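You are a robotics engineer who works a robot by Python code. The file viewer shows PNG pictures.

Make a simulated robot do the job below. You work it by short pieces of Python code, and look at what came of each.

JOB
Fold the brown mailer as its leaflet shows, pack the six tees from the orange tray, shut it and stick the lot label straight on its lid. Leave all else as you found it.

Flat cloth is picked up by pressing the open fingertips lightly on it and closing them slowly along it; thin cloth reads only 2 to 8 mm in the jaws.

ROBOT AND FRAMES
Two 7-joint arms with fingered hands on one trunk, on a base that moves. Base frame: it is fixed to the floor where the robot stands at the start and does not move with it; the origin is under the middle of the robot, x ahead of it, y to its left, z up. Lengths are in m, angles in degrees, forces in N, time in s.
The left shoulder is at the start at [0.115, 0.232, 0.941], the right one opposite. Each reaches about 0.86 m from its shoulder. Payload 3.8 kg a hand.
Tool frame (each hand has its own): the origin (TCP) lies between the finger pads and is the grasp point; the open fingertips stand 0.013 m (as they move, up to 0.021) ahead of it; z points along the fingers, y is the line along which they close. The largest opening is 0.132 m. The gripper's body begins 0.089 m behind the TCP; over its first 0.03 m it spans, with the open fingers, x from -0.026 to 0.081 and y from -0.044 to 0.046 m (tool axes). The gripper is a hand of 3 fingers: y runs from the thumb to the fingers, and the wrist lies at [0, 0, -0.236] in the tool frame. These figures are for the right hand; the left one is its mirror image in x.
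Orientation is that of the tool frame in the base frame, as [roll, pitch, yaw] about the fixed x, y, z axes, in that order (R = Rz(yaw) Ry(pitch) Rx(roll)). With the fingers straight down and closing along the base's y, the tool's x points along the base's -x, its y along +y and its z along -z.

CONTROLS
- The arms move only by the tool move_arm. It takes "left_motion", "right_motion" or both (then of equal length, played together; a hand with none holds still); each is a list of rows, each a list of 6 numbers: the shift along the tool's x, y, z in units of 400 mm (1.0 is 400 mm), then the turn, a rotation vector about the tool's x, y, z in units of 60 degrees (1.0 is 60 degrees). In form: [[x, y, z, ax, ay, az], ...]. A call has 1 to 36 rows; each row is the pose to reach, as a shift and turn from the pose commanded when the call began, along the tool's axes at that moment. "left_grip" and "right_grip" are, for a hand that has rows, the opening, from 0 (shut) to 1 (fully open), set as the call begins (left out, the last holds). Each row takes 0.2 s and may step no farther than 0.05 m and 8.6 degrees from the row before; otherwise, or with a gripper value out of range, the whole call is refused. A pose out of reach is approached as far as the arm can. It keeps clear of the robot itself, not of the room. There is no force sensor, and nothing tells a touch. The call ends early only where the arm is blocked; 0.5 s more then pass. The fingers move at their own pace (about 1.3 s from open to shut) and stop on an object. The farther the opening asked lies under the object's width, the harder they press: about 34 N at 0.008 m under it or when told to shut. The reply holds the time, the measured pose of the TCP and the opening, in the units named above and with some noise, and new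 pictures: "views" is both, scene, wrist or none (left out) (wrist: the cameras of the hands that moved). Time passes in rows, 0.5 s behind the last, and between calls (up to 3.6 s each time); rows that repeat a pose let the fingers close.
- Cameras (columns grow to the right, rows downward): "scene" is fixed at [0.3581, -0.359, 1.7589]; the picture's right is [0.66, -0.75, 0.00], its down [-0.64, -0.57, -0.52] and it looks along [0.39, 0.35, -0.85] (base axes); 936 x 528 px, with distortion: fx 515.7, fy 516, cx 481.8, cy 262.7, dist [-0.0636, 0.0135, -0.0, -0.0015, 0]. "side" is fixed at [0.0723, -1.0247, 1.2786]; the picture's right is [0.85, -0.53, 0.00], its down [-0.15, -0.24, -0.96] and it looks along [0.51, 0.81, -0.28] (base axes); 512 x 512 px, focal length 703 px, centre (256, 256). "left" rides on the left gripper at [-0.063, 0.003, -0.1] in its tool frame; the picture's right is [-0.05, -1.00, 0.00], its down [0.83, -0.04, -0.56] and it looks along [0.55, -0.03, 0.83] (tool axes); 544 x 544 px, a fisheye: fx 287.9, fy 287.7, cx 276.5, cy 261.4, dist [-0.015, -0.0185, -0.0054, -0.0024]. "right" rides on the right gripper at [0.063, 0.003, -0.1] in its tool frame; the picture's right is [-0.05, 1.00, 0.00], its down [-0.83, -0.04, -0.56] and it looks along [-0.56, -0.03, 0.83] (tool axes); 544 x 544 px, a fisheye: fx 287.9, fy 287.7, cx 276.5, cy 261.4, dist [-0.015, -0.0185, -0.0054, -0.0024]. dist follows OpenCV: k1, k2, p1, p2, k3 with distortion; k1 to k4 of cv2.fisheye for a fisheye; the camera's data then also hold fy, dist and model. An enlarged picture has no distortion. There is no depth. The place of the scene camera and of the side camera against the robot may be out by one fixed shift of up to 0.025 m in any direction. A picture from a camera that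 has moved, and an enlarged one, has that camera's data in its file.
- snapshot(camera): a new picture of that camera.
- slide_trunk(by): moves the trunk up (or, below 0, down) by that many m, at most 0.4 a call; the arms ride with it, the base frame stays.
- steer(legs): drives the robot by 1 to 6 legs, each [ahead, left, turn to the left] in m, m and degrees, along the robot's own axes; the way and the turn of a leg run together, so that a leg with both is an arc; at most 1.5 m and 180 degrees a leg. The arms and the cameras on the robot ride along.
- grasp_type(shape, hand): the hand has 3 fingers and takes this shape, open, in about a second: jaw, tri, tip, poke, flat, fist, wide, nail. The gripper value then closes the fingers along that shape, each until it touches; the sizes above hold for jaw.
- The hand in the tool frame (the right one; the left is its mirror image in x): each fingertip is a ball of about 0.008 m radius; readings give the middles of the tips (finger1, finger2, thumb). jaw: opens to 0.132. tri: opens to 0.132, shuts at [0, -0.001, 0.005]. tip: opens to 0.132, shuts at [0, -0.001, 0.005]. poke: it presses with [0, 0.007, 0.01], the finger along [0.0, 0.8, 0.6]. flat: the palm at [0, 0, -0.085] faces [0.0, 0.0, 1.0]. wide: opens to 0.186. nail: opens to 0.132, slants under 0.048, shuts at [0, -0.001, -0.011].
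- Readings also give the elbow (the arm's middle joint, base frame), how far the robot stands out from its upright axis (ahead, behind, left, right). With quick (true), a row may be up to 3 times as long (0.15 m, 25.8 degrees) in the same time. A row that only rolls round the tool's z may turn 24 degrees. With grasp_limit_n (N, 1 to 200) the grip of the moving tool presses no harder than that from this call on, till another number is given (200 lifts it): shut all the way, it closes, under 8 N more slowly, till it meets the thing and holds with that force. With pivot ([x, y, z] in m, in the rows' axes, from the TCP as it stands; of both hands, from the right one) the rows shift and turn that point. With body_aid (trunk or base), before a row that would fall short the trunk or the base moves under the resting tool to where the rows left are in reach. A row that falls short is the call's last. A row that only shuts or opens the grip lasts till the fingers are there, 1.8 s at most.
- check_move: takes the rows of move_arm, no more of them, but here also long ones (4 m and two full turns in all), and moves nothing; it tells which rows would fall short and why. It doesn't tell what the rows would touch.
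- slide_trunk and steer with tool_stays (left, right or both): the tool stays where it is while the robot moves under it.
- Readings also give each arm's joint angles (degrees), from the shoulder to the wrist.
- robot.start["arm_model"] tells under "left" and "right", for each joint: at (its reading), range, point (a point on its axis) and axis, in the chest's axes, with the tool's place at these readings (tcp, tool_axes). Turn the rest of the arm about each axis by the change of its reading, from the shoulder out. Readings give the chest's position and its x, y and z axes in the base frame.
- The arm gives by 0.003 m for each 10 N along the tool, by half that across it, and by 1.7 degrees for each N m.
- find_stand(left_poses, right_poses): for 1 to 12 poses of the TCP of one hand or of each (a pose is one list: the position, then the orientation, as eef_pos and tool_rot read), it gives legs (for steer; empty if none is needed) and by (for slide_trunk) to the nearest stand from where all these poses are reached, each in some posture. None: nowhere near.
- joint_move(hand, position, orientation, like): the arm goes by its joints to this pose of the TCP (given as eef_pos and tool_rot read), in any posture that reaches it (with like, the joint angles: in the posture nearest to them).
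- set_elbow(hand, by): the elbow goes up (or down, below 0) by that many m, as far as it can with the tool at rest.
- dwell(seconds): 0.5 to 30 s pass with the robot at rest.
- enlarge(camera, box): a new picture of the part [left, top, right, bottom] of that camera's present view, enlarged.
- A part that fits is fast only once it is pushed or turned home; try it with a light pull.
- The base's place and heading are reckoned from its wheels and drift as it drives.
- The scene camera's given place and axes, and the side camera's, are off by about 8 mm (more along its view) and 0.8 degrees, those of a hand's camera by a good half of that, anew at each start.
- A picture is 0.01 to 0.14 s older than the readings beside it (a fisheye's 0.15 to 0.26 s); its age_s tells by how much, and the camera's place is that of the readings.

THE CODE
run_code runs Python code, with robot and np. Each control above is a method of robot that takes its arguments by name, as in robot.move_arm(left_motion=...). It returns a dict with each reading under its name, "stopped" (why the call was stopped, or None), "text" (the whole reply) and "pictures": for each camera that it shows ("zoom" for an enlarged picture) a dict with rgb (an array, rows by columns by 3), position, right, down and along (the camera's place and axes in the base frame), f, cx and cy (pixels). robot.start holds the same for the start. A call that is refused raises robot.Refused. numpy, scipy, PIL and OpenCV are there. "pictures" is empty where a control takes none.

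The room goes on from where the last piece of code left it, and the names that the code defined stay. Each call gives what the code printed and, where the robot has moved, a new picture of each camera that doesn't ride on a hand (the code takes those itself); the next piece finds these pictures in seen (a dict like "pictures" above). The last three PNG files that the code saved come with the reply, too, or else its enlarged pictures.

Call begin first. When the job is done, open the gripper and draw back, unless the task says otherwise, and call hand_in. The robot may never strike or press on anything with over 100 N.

Request:
begin()

```text
The code runs in /workdir/runs/start0.
clock: 0.0
left_eef_pos: [0.5606, 0.0853, 0.9738]
left_tool_rot: [-180.0, -0.1, 180.0]
left_width: 0.1318
left_shape: jaw
left_fingertips: [[-0.0115, 0.0741, 0.0044], [0.0122, 0.0736, 0.0056], [0.0005, -0.0749, 0.0035]]
left_joint angles: [146.4, 49.1, -67.6, 70.6, -73.4, 115.2, -30.4]
left_elbow: [0.4021, 0.3004, 1.0759]
right_eef_pos: [0.317, -0.1954, 1.0724]
right_tool_rot: [180.0, 0.0, -180.0]
right_width: 0.132
right_shape: jaw
right_fingertips: [[0.0119, 0.074, 0.0048], [-0.0123, 0.0737, 0.0047], [0.0001, -0.0753, 0.0038]]
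right_joint angles: [37.9, 146.7, 47.3, 97.6, -25.6, 109.2, 145.0]
right_elbow: [0.1509, -0.4084, 1.1886]
trunk travel left (down, up): [-0.225, 0.257]
robot x, y, heading: [-0.0008, 0.0, -0.3]
stands out: [0.648, 0.301, 0.374, 0.488]
chest position: [0.0677, 0.0009, 0.9307]
chest axes: [[0.8015, 0.0, -0.598], [0.0, 1.0, 0.0], [0.598, 0.0, 0.8015]]
at 0 s; pictures: scene, side
```

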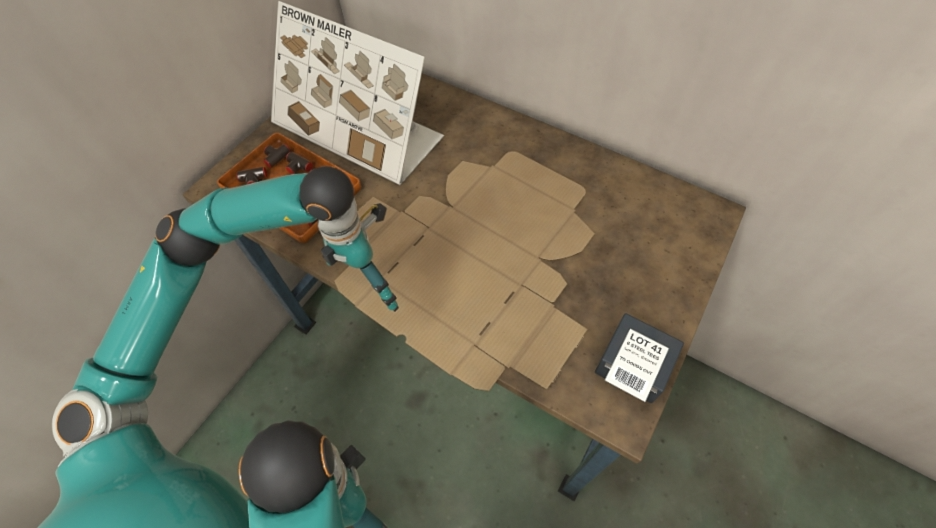

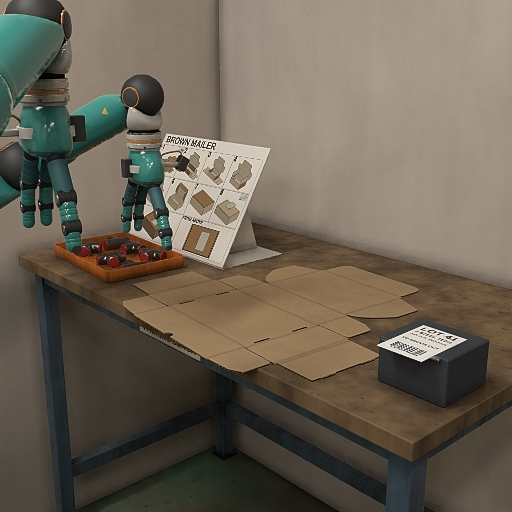

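```python
import json
print({k:(v if k not in('pictures',) else list(v.keys())) for k,v in robot.start.items() if k!='text'})
from PIL import Image
def save(p,name,scale=1):
    im=Image.fromarray(np.asarray(p['rgb'] if isinstance(p,dict) else p).astype(np.uint8))
    if scale!=1: im=im.resize((int(im.width*scale),int(im.height*scale)),Image.LANCZOS)
    im.save(name)
r=robot.enlarge(camera='scene',box=[265,0,435,190])
print(r['text']); save(r['pictures']['zoom'],'a.png')
r=robot.enlarge(camera='scene',box=[320,130,620,410])
save(r['pictures']['zoom'],'b.png')
r=robot.enlarge(camera='side',box=[140,125,280,275])
save(r['pictures']['zoom'],'c.png')
print({k:(v if k!='rgb' else v.shape) for k,v in r['pictures']['zoom'].items()})
```

```text
{'stopped': None, 'clock': 0.0, 'left_eef_pos': [0.5606, 0.0853, 0.9738], 'left_tool_rot': [-180.0, -0.1, 180.0], 'left_width': 0.1318, 'left_shape': 'jaw', 'left_fingertips': [[-0.0115, 0.0741, 0.0044], [0.0122, 0.0736, 0.0056], [0.0005, -0.0749, 0.0035]], 'left_joint angles': [146.4, 49.1, -67.6, 70.6, -73.4, 115.2, -30.4], 'left_elbow': [0.4021, 0.3004, 1.0759], 'right_eef_pos': [0.317, -0.1954, 1.0724], 'right_tool_rot': [180.0, 0.0, -180.0], 'right_width': 0.132, 'right_shape': 'jaw', 'right_fingertips': [[0.0119, 0.074, 0.0048], [-0.0123, 0.0737, 0.0047], [0.0001, -0.0753, 0.0038]], 'right_joint angles': [37.9, 146.7, 47.3, 97.6, -25.6, 109.2, 145.0], 'right_elbow': [0.1509, -0.4084, 1.1886], 'trunk travel left (down, up)': [-0.225, 0.257], 'robot x, y, heading': [-0.0008, 0.0, -0.3], 'stands out': [0.648, 0.301, 0.374, 0.488], 'chest position': [0.0677, 0.0009, 0.9307], 'chest axes': [[0.8015, 0.0, -0.598], [0.0, 1.0, 0.0], [0.598, 0.0, 0.8015]], 'pictures': ['scene', 'right', 'left', 'side'], 'arm_model': {'left': {'at': [146.36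, 49.11, -67.61, 70.59, -73.4, 115.16, -30.37], 'range': [[-66.0, 170.0], [-23.0, 147.0], [-147.0, 147.0], [2.0, 144.0], [-164.0, 164.0], [-115.0, 115.0], [-172.0, 172.0]], 'point': [[0.02, 0.1739, 0.0], [0.0313, 0.2319, 0.0357], [0.0768, 0.2605, 0.1161], [0.1815, 0.2998, 0.3143], [0.2058, 0.2429, 0.3925], [0.2286, 0.0849, 0.5169], [0.2615, 0.0849, 0.4728]], 'axis': [[0.0, -0.9553, -0.2955], [-0.8325, -0.1637, 0.5292], [-0.4702, -0.2964, -0.8313], [0.8814, -0.2071, -0.4246], [-0.1126, 0.7809, -0.6145], [0.6915, 0.5056, 0.5159], [-0.598, 0.0001, 0.8015]], 'slides': [False, False, False, False, False, False, False], 'tcp': [0.3699, 0.0849, 0.3274], 'tool_axes': [[-0.8015, -0.0001, -0.598], [-0.0001, 1.0, -0.0001], [0.598, -0.0001, -0.8015]]}, 'right': {'at': [37.86, 146.67, 47.27, 97.59, -25.64, 109.17, 144.98], 'range': [[-66.0, 170.0], [-23.0, 147.0], [-147.0, 147.0], [2.0, 144.0], [-164.0, 164.0], [-115.0, 115.0], [-172.0, 172.0]], 'point': [[0.02, -0.1739, 0.0], [0.0325, -0.2416, 0.0041], [-0.0052, -0.2986, 0.0726], [-0.0877, -0.4108, 0.2526], [-0.0758, -0.3517, 0.332], [-0.0277, -0.1952, 0.451], [0.0052, -0.1952, 0.407]], 'axis': [[0.0, -0.9553, 0.2955], [-0.7896, -0.1814, -0.5863], [-0.3902, -0.5889, 0.7077], [-0.9014, 0.4012, -0.1631], [0.2377, 0.7732, 0.5879], [-0.656, 0.5742, -0.4899], [0.5986, 0.0003, -0.8011]], 'slides': [False, False, False, False, False, False, False], 'tcp': [0.1138, -0.1951, 0.2617], 'tool_axes': [[-0.8011, 0.0005, -0.5986], [0.0002, 1.0, 0.0005], [0.5986, 0.0003, -0.8011]]}}}
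2.67 times; it has an f, cx and cy of its own
{'position': array([ 0.0723, -1.0247,  1.2786]), 'right': array([ 0.8481, -0.5298,  0.    ]), 'down': array([-0.1486, -0.2379, -0.9598]), 'along': array([ 0.5085,  0.8141, -0.2805]), 'f': 2400.8, 'cx': 413.0, 'cy': 447.1, 'age_s': 0.04, 'rgb': (512, 512, 3)}
at 0 s; pictures: a.png, b.png, c.png
```

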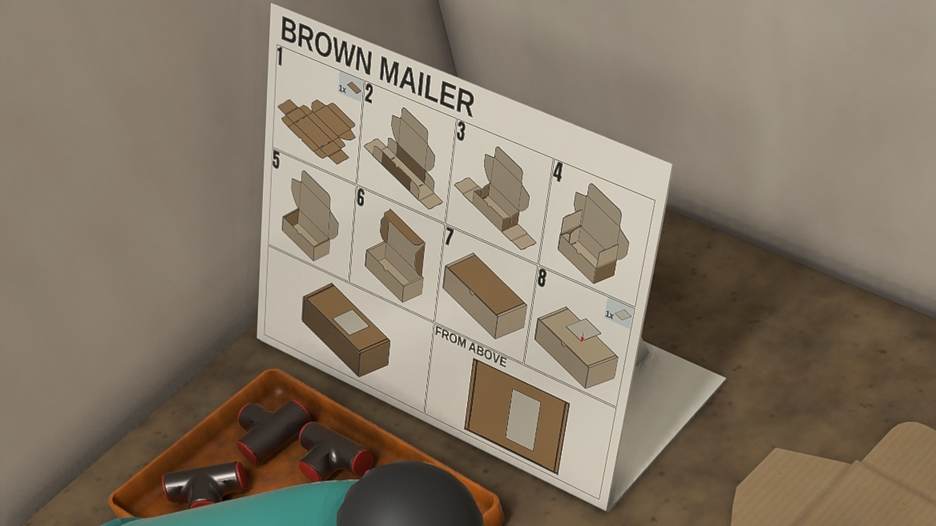

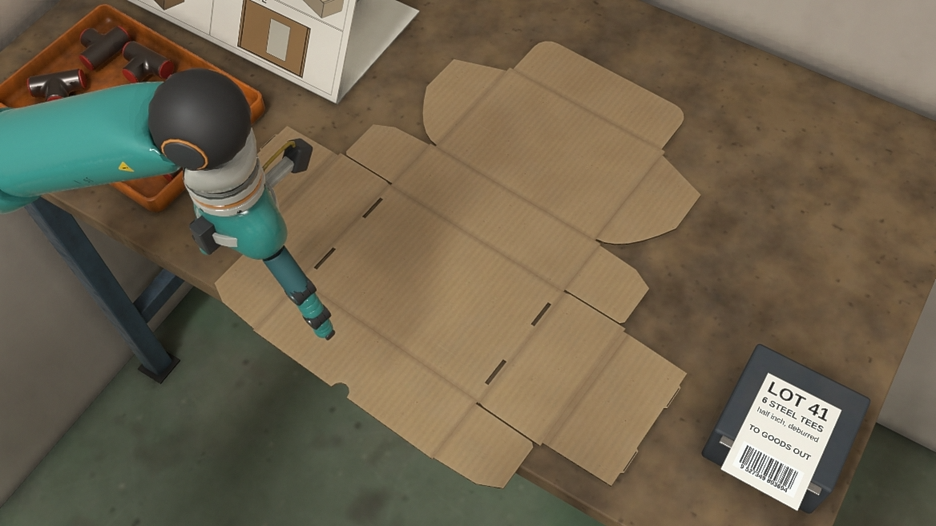

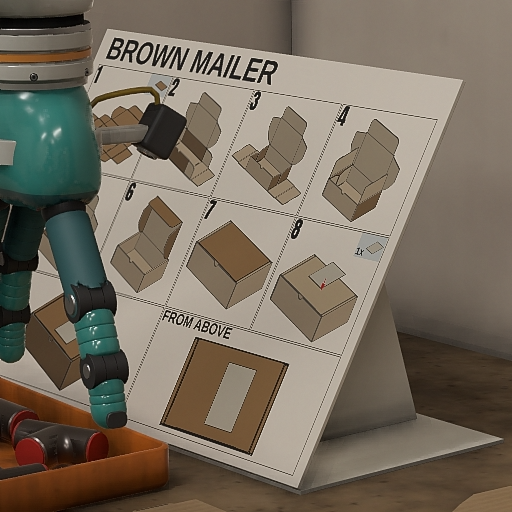

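```python
r=robot.enlarge(camera='scene',box=[272,15,350,80]); save(r['pictures']['zoom'],'a.png',1.5)
r=robot.enlarge(camera='scene',box=[335,40,425,105]); save(r['pictures']['zoom'],'b.png',1.5)
r=robot.enlarge(camera='scene',box=[270,50,380,125]); save(r['pictures']['zoom'],'c.png',1.5)
```

```text
at 0 s; pictures: a.png, b.png, c.png
```

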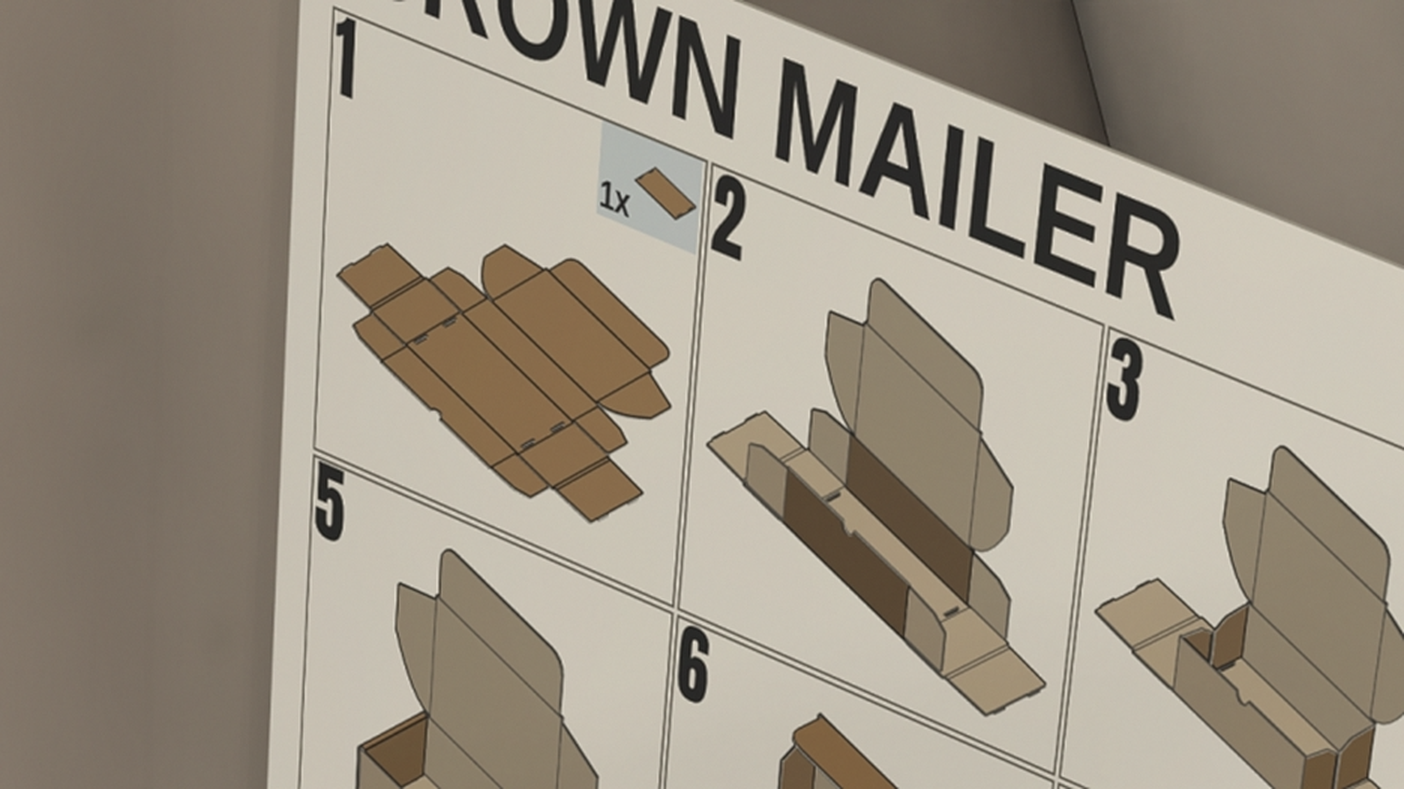

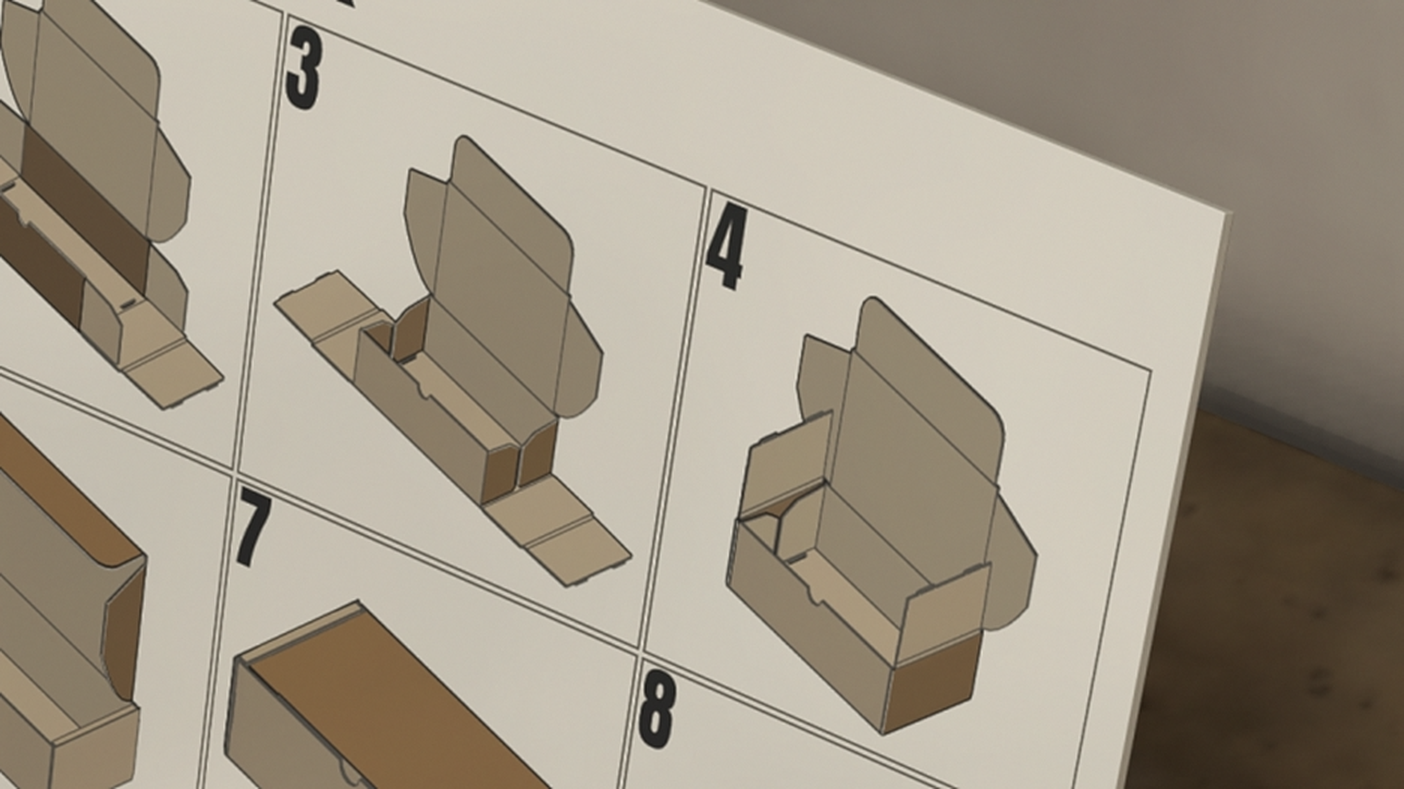

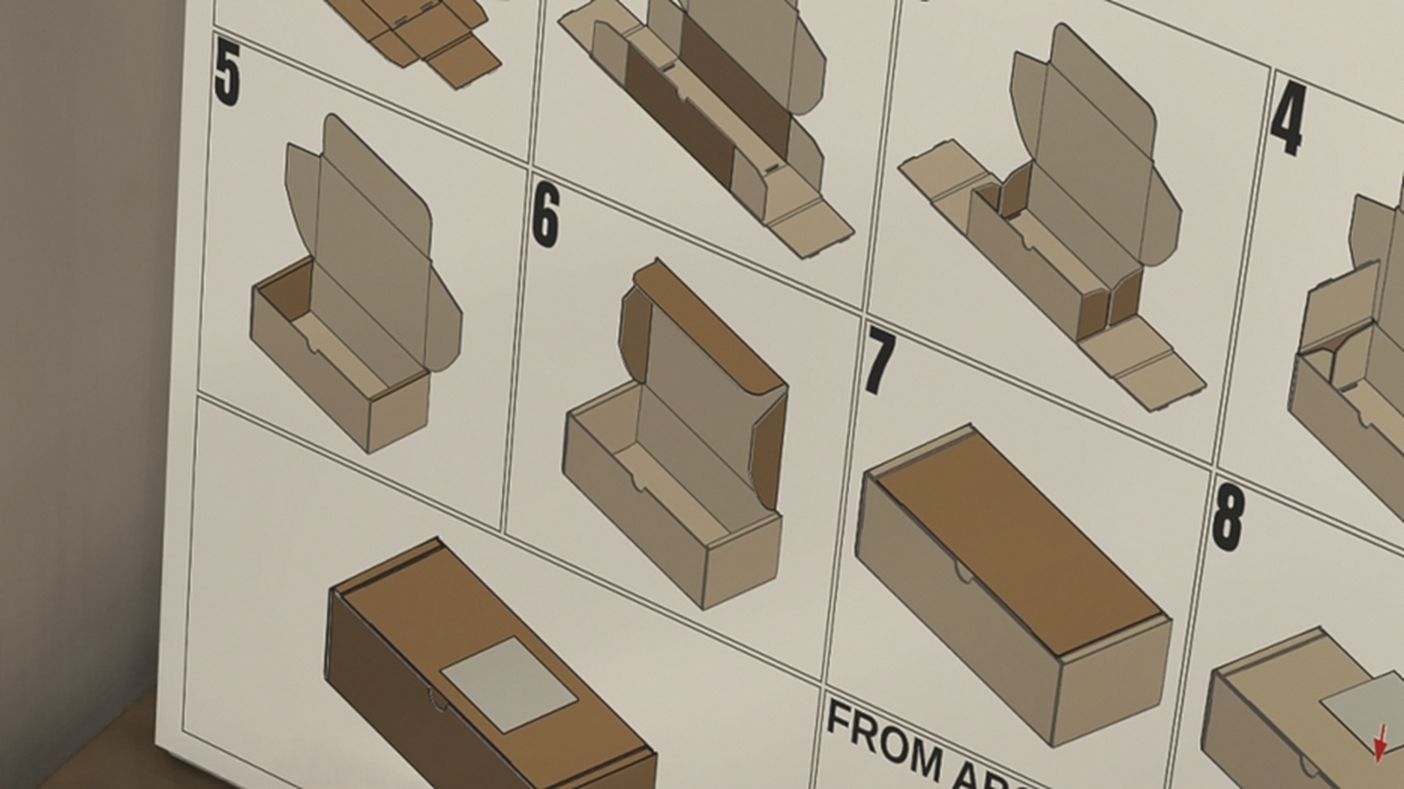

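```python
for c in ['left','right']:
    r=robot.snapshot(camera=c); p=r['pictures'][c]; save(p,c+'.png',1.5)
    print({k:(v if k!='rgb' else v.shape) for k,v in p.items()})
r=robot.enlarge(camera='scene',box=[325,80,425,180]); save(r['pictures']['zoom'],'c.png',1.5)
```

```text
{'position': array([0.6253, 0.0874, 1.0729]), 'right': array([ 5.160e-02, -9.986e-01,  5.000e-04]), 'down': array([-0.8304, -0.0428,  0.5556]), 'along': array([-0.5548, -0.029 , -0.8314]), 'f': 287.9, 'cx': 276.5, 'cy': 261.4, 'fy': 287.7, 'dist': array([-0.015 , -0.0185, -0.0054, -0.0024]), 'model': 'fisheye', 'age_s': 0.2, 'rgb': (544, 544, 3)}
{'position': array([ 0.2534, -0.1917,  1.173 ]), 'right': array([5.520e-02, 9.985e-01, 4.000e-04]), 'down': array([ 0.8302, -0.0461,  0.5555]), 'along': array([ 0.5547, -0.0304, -0.8315]), 'f': 287.9, 'cx': 276.5, 'cy': 261.4, 'fy': 287.7, 'dist': array([-0.015 , -0.0185, -0.0054, -0.0024]), 'model': 'fisheye', 'age_s': 0.184, 'rgb': (544, 544, 3)}
at 0 s; pictures: left.png, right.png, c.png
```

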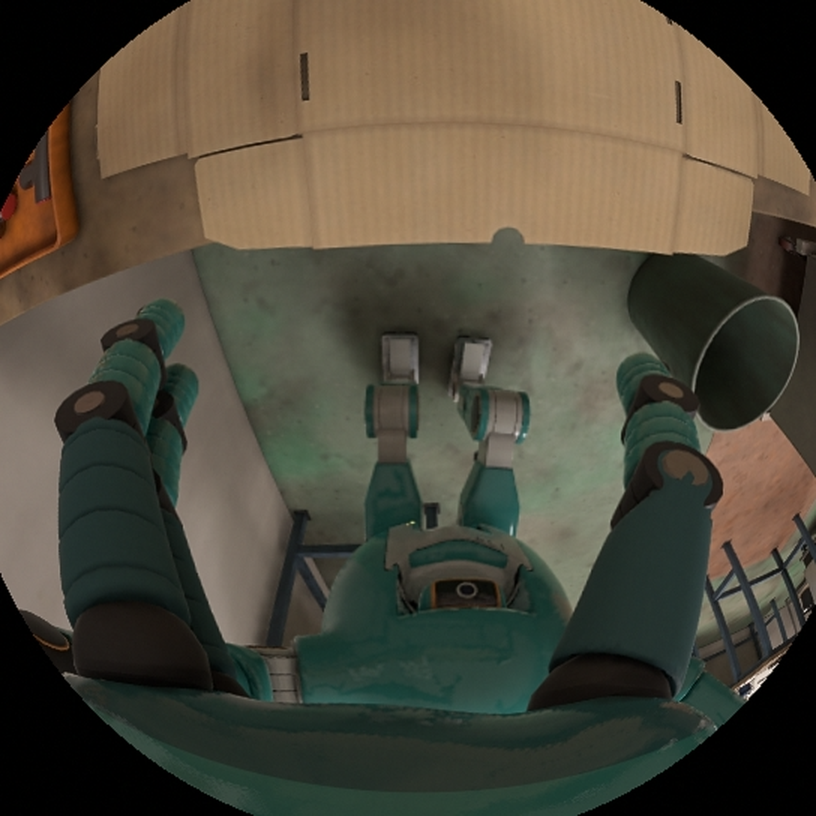

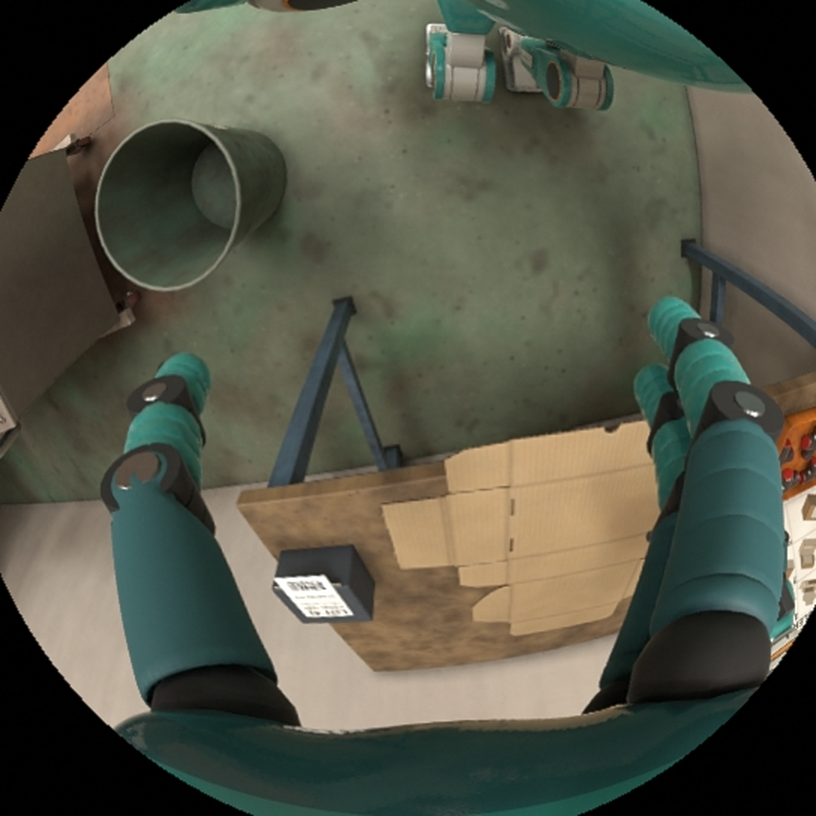

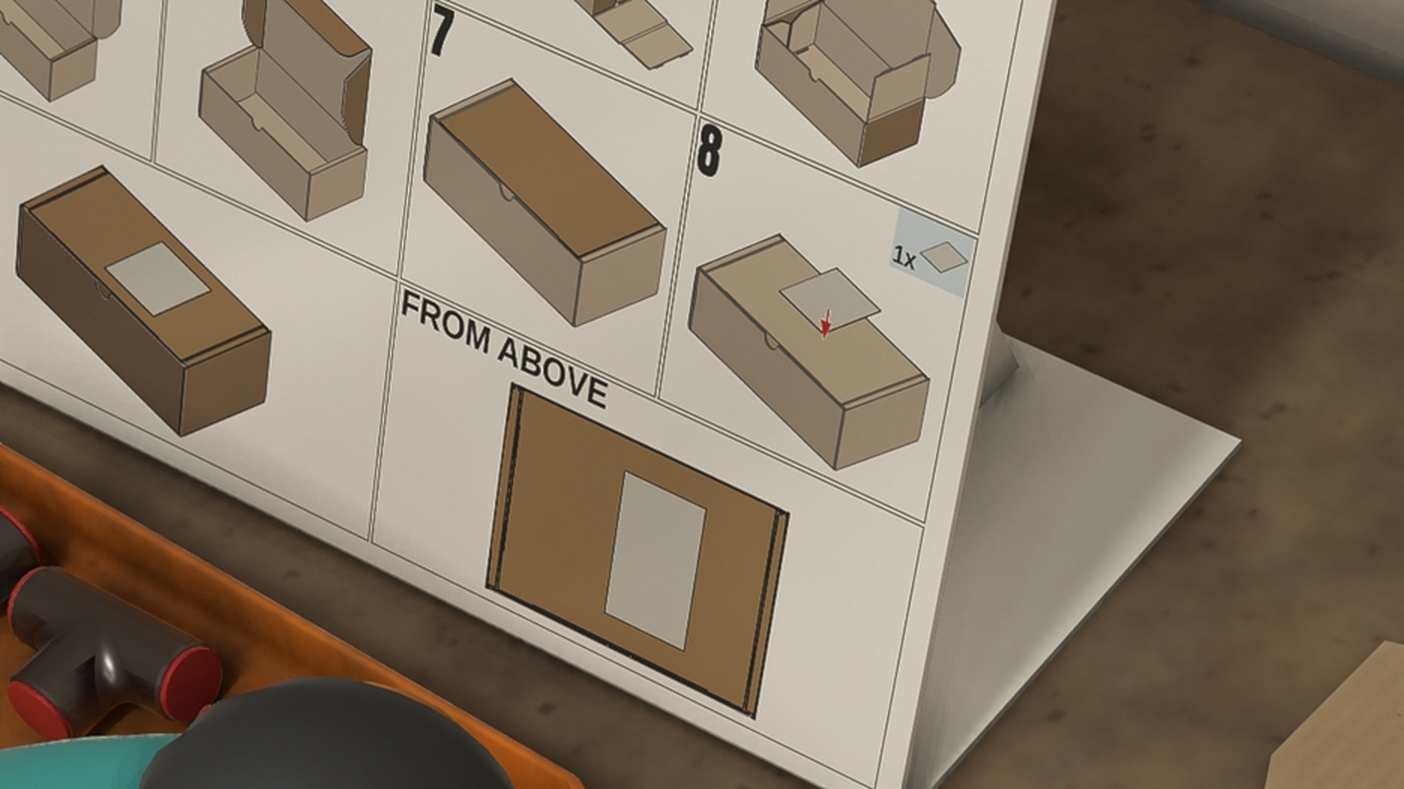

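```python
import cv2
from scipy.spatial.transform import Rotation as Rot, Slerp
np.set_printoptions(precision=4,suppress=True,linewidth=160)
def ray(p,uv):
    u,v=uv; f=p['f']; fy=p.get('fy',f) or f
    K=np.array([[f,0,p['cx']],[0,fy,p['cy']],[0,0,1.]])
    d=p.get('dist')
    pt=np.array([[[u,v]]],float)
    if d is None: x,y=(u-p['cx'])/f,(v-p['cy'])/fy; c=np.array([x,y,1.])
    elif p.get('model')=='fisheye':
        xd,yd=(u-p['cx'])/f,(v-p['cy'])/fy; td=np.hypot(xd,yd); t=td
        for _ in range(30):
            g=t*(1+d[0]*t**2+d[1]*t**4+d[2]*t**6+d[3]*t**8)-td
            dg=1+3*d[0]*t**2+5*d[1]*t**4+7*d[2]*t**6+9*d[3]*t**8
            t-=g/dg
        s=np.sin(t)/max(td,1e-9); c=np.array([xd*s,yd*s,np.cos(t)])
    else:
        x,y=cv2.undistortPoints(pt,K,np.array(d,float))[0,0]; c=np.array([x,y,1.])
    w=c[0]*np.array(p['right'])+c[1]*np.array(p['down'])+c[2]*np.array(p['along'])
    return np.array(p['position'],float),w/np.linalg.norm(w)
def proj(p,P):
    P=np.atleast_2d(np.array(P,float))-np.array(p['position'])
    c=np.stack([P@np.array(p['right']),P@np.array(p['down']),P@np.array(p['along'])],1)
    f=p['f']; fy=p.get('fy',f) or f; d=p.get('dist')
    if d is not None and p.get('model')=='fisheye':
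        r=np.hypot(c[:,0],c[:,1]); t=np.arctan2(r,c[:,2])
        td=t*(1+d[0]*t**2+d[1]*t**4+d[2]*t**6+d[3]*t**8)
        x=c[:,0]/np.maximum(r,1e-9)*td; y=c[:,1]/np.maximum(r,1e-9)*td
    else:
        x=c[:,0]/c[:,2]; y=c[:,1]/c[:,2]
        if d is not None:
            r2=x*x+y*y; k=1+d[0]*r2+d[1]*r2**2+d[4]*r2**3
            x,y=x*k+2*d[2]*x*y+d[3]*(r2+2*x*x), y*k+d[2]*(r2+2*y*y)+2*d[3]*x*y
    return np.stack([x*f+p['cx'],y*fy+p['cy']],1)
def onz(p,uv,z):
    o,d=ray(p,uv); return o+d*(z-o[2])/d[2]
def tri(obs):
    A=np.zeros((3,3)); b=np.zeros(3)
    for p,uv in obs:
        o,d=ray(p,uv); M=np.eye(3)-np.outer(d,d); A+=M; b+=M@o
    X=np.linalg.solve(A,b)
    res=[np.linalg.norm((np.eye(3)-np.outer(ray(p,uv)[1],ray(p,uv)[1]))@(X-ray(p,uv)[0])) for p,uv in obs]
    return X,np.array(res)
def zoom(cam,box,name=None,scale=1):
    p=robot.enlarge(camera=cam,box=box)['pictures']['zoom']
    if name: save(p,name,scale)
    return p
def snap(cam,name=None,scale=1):
    p=robot.snapshot(camera=cam)['pictures'][cam]
    if name: save(p,name,scale)
    return p
Z1=zoom('scene',[320,130,620,410])
Z2=zoom('side',[110,240,430,400],'b.png',2)
print(Z2['rgb'].shape)
print({k:v for k,v in robot.start['pictures']['scene'].items() if k!='rgb'})
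Z3=zoom('side',[360,300,500,420],'c.png',2)
Z4=zoom('scene',[580,300,700,410],'a.png',1.5)
```

```text
(512, 512, 3)
{'position': array([ 0.3581, -0.359 ,  1.7589]), 'right': array([ 0.6645, -0.7473,  0.    ]), 'down': array([-0.6376, -0.567 , -0.5214]), 'along': array([ 0.3896,  0.3465, -0.8533]), 'f': 515.7, 'cx': 481.8, 'cy': 262.7, 'fy': 516.0, 'dist': array([-0.0636,  0.0135, -0.    , -0.0015,  0.    ]), 'model': 'radial', 'age_s': 0.043}
at 0 s; pictures: b.png, c.png, a.png
```

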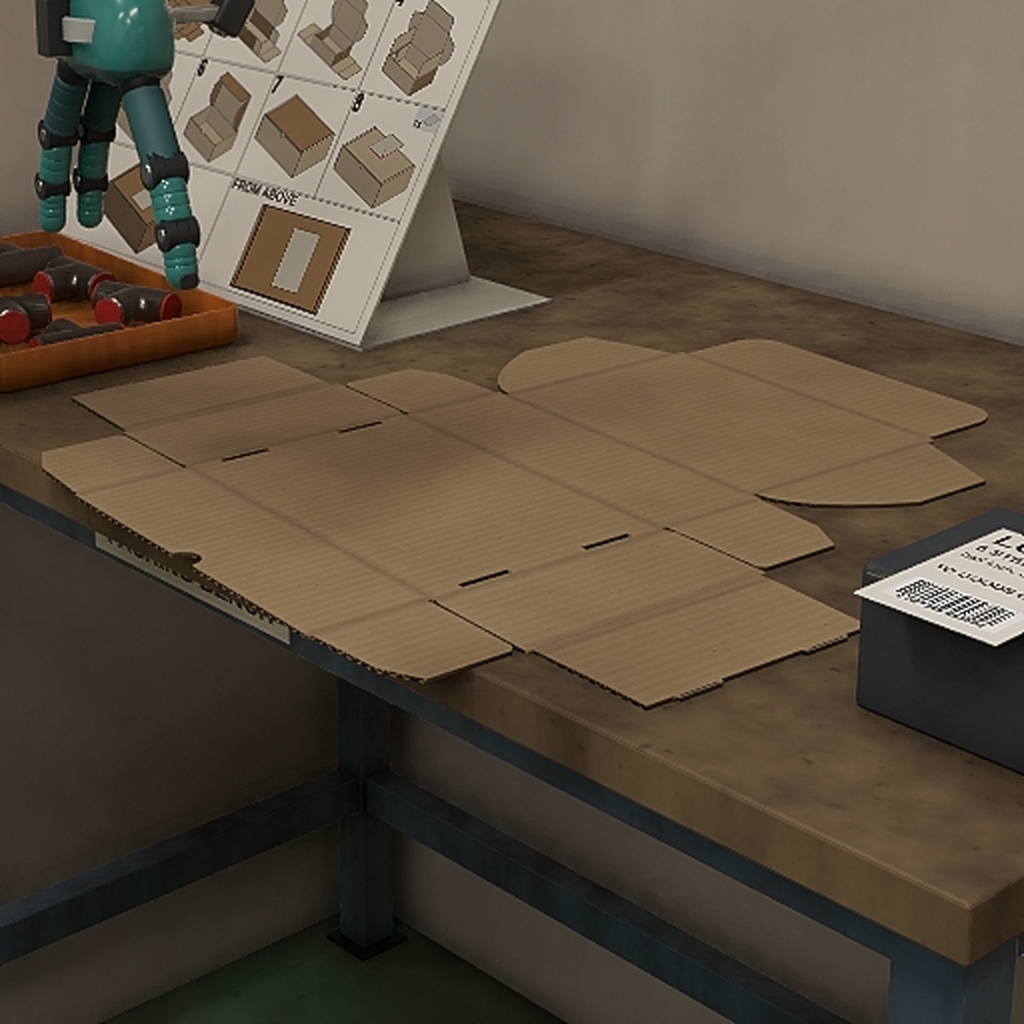

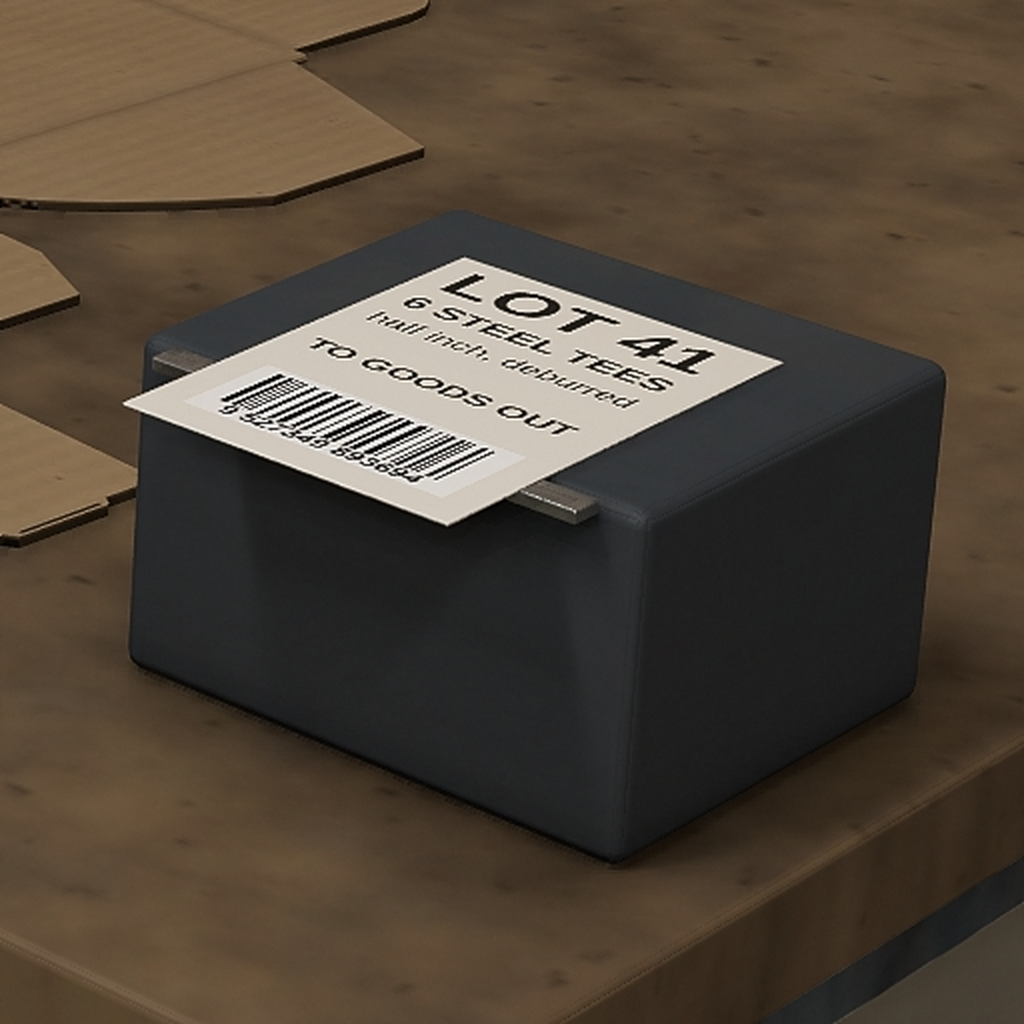

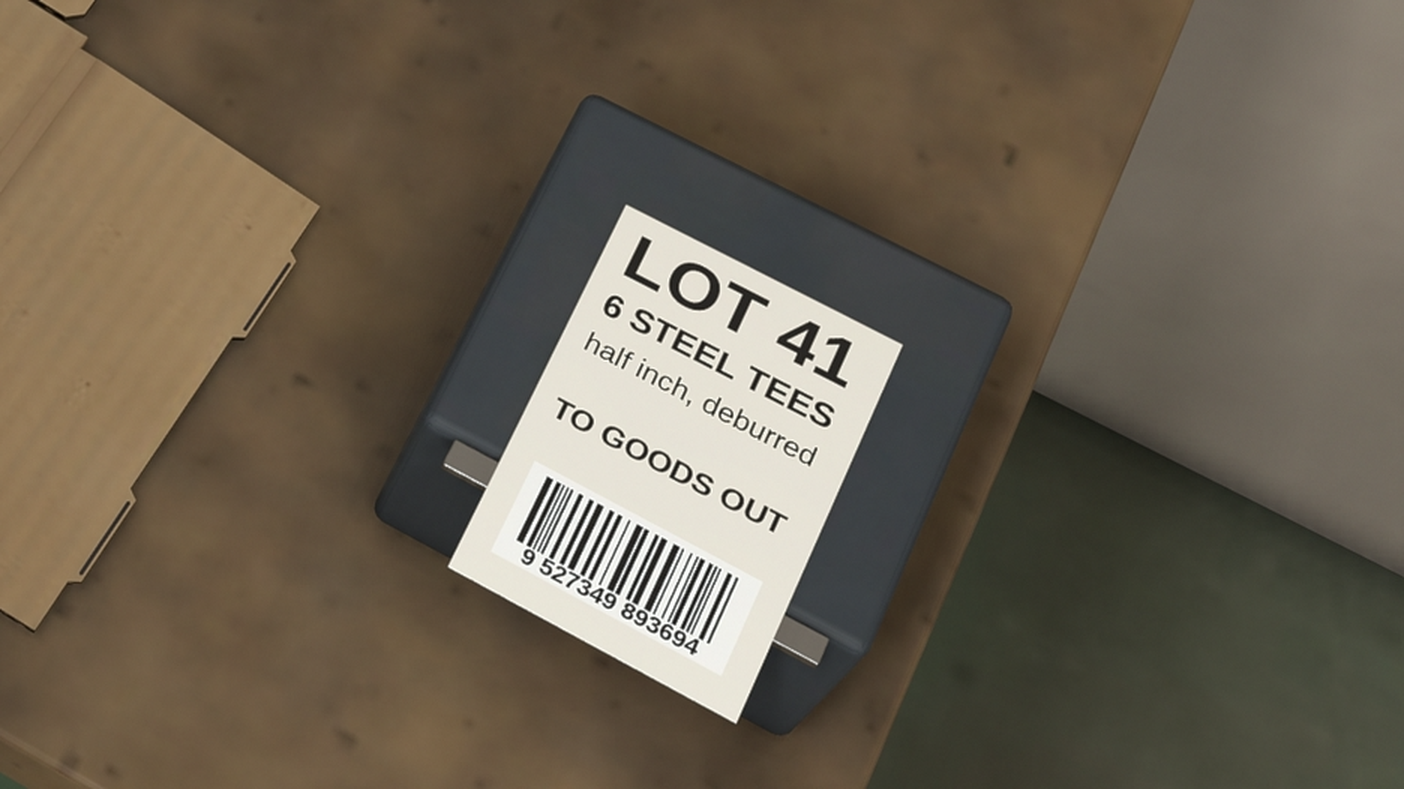

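```python
L0=snap('left'); R0=snap('right')
def s(uv,k): return ((uv[0]+.5)/k-.5,(uv[1]+.5)/k-.5)
pairs={'sRF':((495,372),(484,578)),'sRB':((541,314),(605,541)),'sLF':((324,258),(245,454)),'sLB':((372,208),(360,426)),'RinF':((613,484),(647,704)),'dustR':((700,194),(986,481))}
for k,(a,b) in pairs.items(): print(k,*tri([(Z1,a),(Z2,s(b,2))]))
print(tri([(Z1,(324,258)),(Z2,s((245,454),2)),(L0,s((305,76),1.5))]))
print(tri([(Z1,(495,372)),(Z2,s((484,578),2)),(L0,s((679,102),1.5))]))
print(tri([(R0,s((512,507),1.5)),(L0,s((679,102),1.5))]))
```

```text
sRF [ 0.6798 -0.0757  0.7978] [0.0037 0.0037]
sRB [ 0.7668 -0.067   0.7978] [0.0044 0.0044]
sLF [0.6568 0.1689 0.7974] [0.0024 0.0024]
sLB [0.7436 0.177  0.7975] [0.0023 0.0023]
RinF [ 0.6647 -0.2472  0.7994] [0.0055 0.0055]
dustR [ 1.0229 -0.1051  0.7952] [0.0043 0.0043]
(array([0.66  , 0.1626, 0.8   ]), array([0.0041, 0.008 , 0.0115]))
(array([ 0.6812, -0.0806,  0.804 ]), array([0.0015, 0.009 , 0.0095]))
(array([ 0.6897, -0.0875,  0.8031]), array([0.0003, 0.0003]))
at 0 s; pictures: none, as the robot has not moved
```

```python
def RM(rpy): return Rot.from_euler('xyz',rpy,degrees=True).as_matrix()
def RPY(R): return Rot.from_matrix(R).as_euler('xyz',degrees=True)
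def Rx(a): return Rot.from_euler('x',a,degrees=True).as_matrix()
def Ry(a): return Rot.from_euler('y',a,degrees=True).as_matrix()
def Rz(a): return Rot.from_euler('z',a,degrees=True).as_matrix()
RD=np.diag([-1.,1,-1])
last=dict(robot.start)
CMD={h:(np.array(last[h+'_eef_pos']),RM(last[h+'_tool_rot'])) for h in('left','right')}
def meas(h,r=None):
    r=r or last
    return np.array(r[h+'_eef_pos']),RM(r[h+'_tool_rot'])
def sync(h=None):
    for k in ([h] if h else ['left','right']): CMD[k]=meas(k)
def upd(r):
    global last
    last=r; return r
def ang(Ra,Rb): return np.degrees(Rot.from_matrix(Ra.T@Rb).magnitude())
def interp(a,b,t):
    rv=Rot.from_matrix(a[1].T@b[1]).as_rotvec()
    return (a[0]+(b[0]-a[0])*t, a[1]@Rot.from_rotvec(rv*t).as_matrix())
def nsteps(a,b,ds,da): return max(1,int(np.ceil(max(np.linalg.norm(b[0]-a[0])/ds,ang(a[1],b[1])/da)-1e-6)))
def rows_from(c,poses):
    out=[]
    for p,R in poses:
        out.append(list(map(float,np.r_[c[1].T@(p-c[0])/0.4, np.degrees(Rot.from_matrix(c[1].T@R).as_rotvec())/60])))
    return out
def P(p,R): return (np.array(p,float),np.array(R,float))
def status():
    for h in('left','right'):
        m=meas(h)
        print(h,'pos',m[0],'rpy',np.array(last[h+'_tool_rot']),'err mm',np.round((m[0]-CMD[h][0])*1000,1),'ang %.1f'%ang(m[1],CMD[h][1]),'w',last[h+'_width'],'J',last[h+'_joint angles'])
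    print('t',last['clock'],'stopped',last['stopped'])
def go(L=None,R=None,lg=None,rg=None,ds=0.03,da=7,hold=0,quiet=False,views='none',**kw):
    """L,R: pose or list of poses (same count if both)"""
    W={}
    for h,w in(('left',L),('right',R)):
        if w is not None: W[h]=[w] if isinstance(w,tuple) else list(w)
    if lg is not None and 'left' not in W: W['left']=[CMD['left']]
    if rg is not None and 'right' not in W: W['right']=[CMD['right']]
    n=max(len(w) for w in W.values())
    for h in W: W[h]=W[h]+[W[h][-1]]*(n-len(W[h]))
    path={h:[] for h in W}; cur={h:CMD[h] for h in W}
    for i in range(n):
        k=max(nsteps(cur[h],W[h][i],ds,da) for h in W)
        for h in W:
            path[h]+=[interp(cur[h],W[h][i],(j+1)/k) for j in range(k)]; cur[h]=W[h][i]
    for h in W: path[h]+=[path[h][-1]]*hold
    N=len(next(iter(path.values()))); i=0
    while i<N:
        j=min(N,i+36)
        while any(ang(CMD[h][1],path[h][k][1])>170 for h in W for k in range(i,j)): j-=1
        a=dict(views=views,**kw)
        for h in W: a[h+'_motion']=rows_from(CMD[h],path[h][i:j])
        if i==0:
            if lg is not None: a['left_grip']=float(lg)
            if rg is not None: a['right_grip']=float(rg)
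        r=upd(robot.move_arm(**a))
        if r['stopped']:
            print('STOPPED:',r['stopped']); print(r['text'][:600])
            for h in W: sync(h)
            status(); return False
        for h in W: CMD[h]=path[h][j-1]
        i=j
    if not quiet: status()
    return True
def chk(L=None,R=None):
    a={}
    for h,w in(('left',L),('right',R)):
        if w is not None: a[h+'_motion']=rows_from(CMD[h],[w] if isinstance(w,tuple) else w)
    r=robot.check_move(**a); print(r['text']); return r
tg=P([0.50,0.30,1.08],RD)
chk(L=tg)
go(L=tg)
print(last['text'])
```

```text
left hand would fall short: row 1 (row 1: joint 1, 6 at its end (1 is at the shoulder); short by 0.071 m and 0.0 degrees; the last pose is in reach with the trunk moved by 0.05 m; with body_aid the robot looks for a place from which the rows are in reach)
left fingertips at the last pose, as now bent (base frame): [[0.512, 0.374, 1.074], [0.488, 0.374, 1.074], [0.5, 0.225, 1.075]]
left pos [0.5173 0.2377 1.0478] rpy [-180.    -0.1  180. ] err mm [ 17.3 -62.3 -32.2] ang 0.1 w 0.1318 J [169.4, 70.5, -96.2, 75.1, -57.9, 115.5, -47.1]
right pos [ 0.3171 -0.1956  1.0724] rpy [ 180.    0. -180.] err mm [ 0.1 -0.2  0. ] ang 0.0 w 0.132 J [37.9, 146.7, 47.3, 97.6, -25.6, 109.2, 145.0]
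t 1.9 stopped None
clock: 1.9
left_eef_pos: [0.5173, 0.2377, 1.0478]
left_tool_rot: [-180.0, -0.1, 180.0]
left_width: 0.1318
left_shape: jaw
left_fingertips: [[-0.0115, 0.0741, 0.0044], [0.0122, 0.0736, 0.0056], [0.0005, -0.0749, 0.0035]]
left_joint angles: [169.4, 70.5, -96.2, 75.1, -57.9, 115.5, -47.1]
left_elbow: [0.3067, 0.398, 1.1423]
left hand out of reach, approached as far as the arm can: row 7 (row 7: joint 1, 6 at its end (1 is at the shoulder); short by 0.018 m and 0.0 degrees)
right_eef_pos: [0.3171, -0.1956, 1.0724]
right_tool_rot: [180.0, 0.0, -180.0]
right_width: 0.132
right_shape: jaw
right_fingertips: [[0.0119, 0.074, 0.0048], [-0.0123, 0.0737, 0.0047], [0.0001, -0.0753, 0.0038]]
right_joint angles: [37.9, 146.7, 47.3, 97.6, -25.6, 109.2, 145.0]
right_elbow: [0.1509, -0.4084, 1.1886]
left joints allow a turn about the tool's z of: [120.0, -220.0]
trunk travel left (down, up): [-0.225, 0.257]
robot x, y, heading: [-0.0008, 0.0, -0.3]
stands out: [0.605, 0.301, 0.47, 0.489]
chest position: [0.0678, 0.0008, 0.9306]
chest axes: [[0.8014, 0.0001, -0.5982], [0.0, 1.0, 0.0001], [0.5982, -0.0001, 0.8014]]
at 2 s; pictures: scene, side
```

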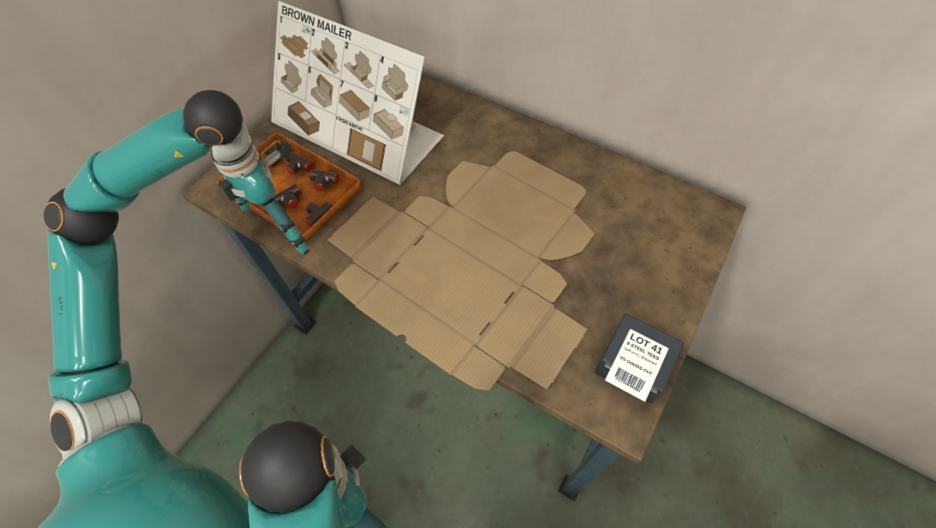

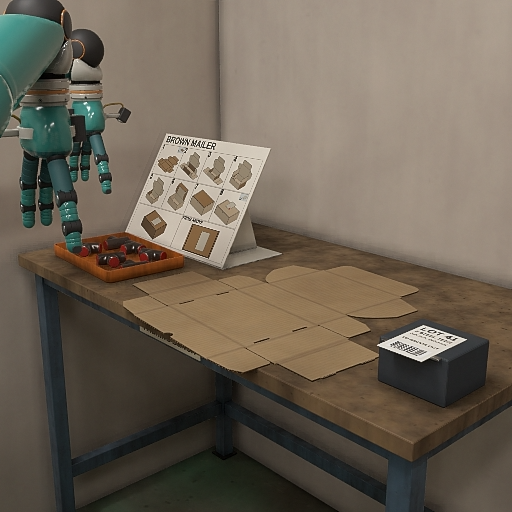

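```python
sync('left')
from PIL import ImageDraw
def ortho(p,z,x0,x1,y0,y1,res=0.0006,grid=0.05,name=None,T=None):
    # picture up = +x, left = +y
    xs=np.arange(x1,x0,-res); ys=np.arange(y1,y0,-res)
    X,Y=np.meshgrid(xs,ys,indexing='ij')
    Pw=np.stack([X.ravel(),Y.ravel(),np.full(X.size,z)],1)
    if T is not None: Pw=T(Pw)
    uv=proj(p,Pw).astype(np.float32)
    im=cv2.remap(np.asarray(p['rgb']).astype(np.uint8),uv[:,0].reshape(X.shape),uv[:,1].reshape(X.shape),cv2.INTER_CUBIC)
    I=Image.fromarray(im); d=ImageDraw.Draw(I,'RGBA')
    if grid:
        for x in np.arange(np.ceil(x0/grid)*grid,x1,grid):
            v=(x1-x)/res; d.line([(0,v),(I.width,v)],fill=(0,255,255,60)); d.text((2,v+1),'%.3f'%x,fill=(255,255,0,255))
        for y in np.arange(np.ceil(y0/grid)*grid,y1,grid):
            u=(y1-y)/res; d.line([(u,0),(u,I.height)],fill=(0,255,255,60)); d.text((u+2,2),'%.3f'%y,fill=(255,255,0,255))
    if name: I.save(name)
    return I
Z1=zoom('scene',[320,130,620,410],'b.png',1.5)
ortho(Z1,0.80,0.53,1.13,-0.3,0.4,res=0.0005,name='a.png')
S0=seen['scene']
ortho(S0,0.80,0.45,1.3,-0.65,0.75,res=0.001,grid=0.1,name='c.png')
```

```text
at 2 s; pictures: b.png, a.png, c.png
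```

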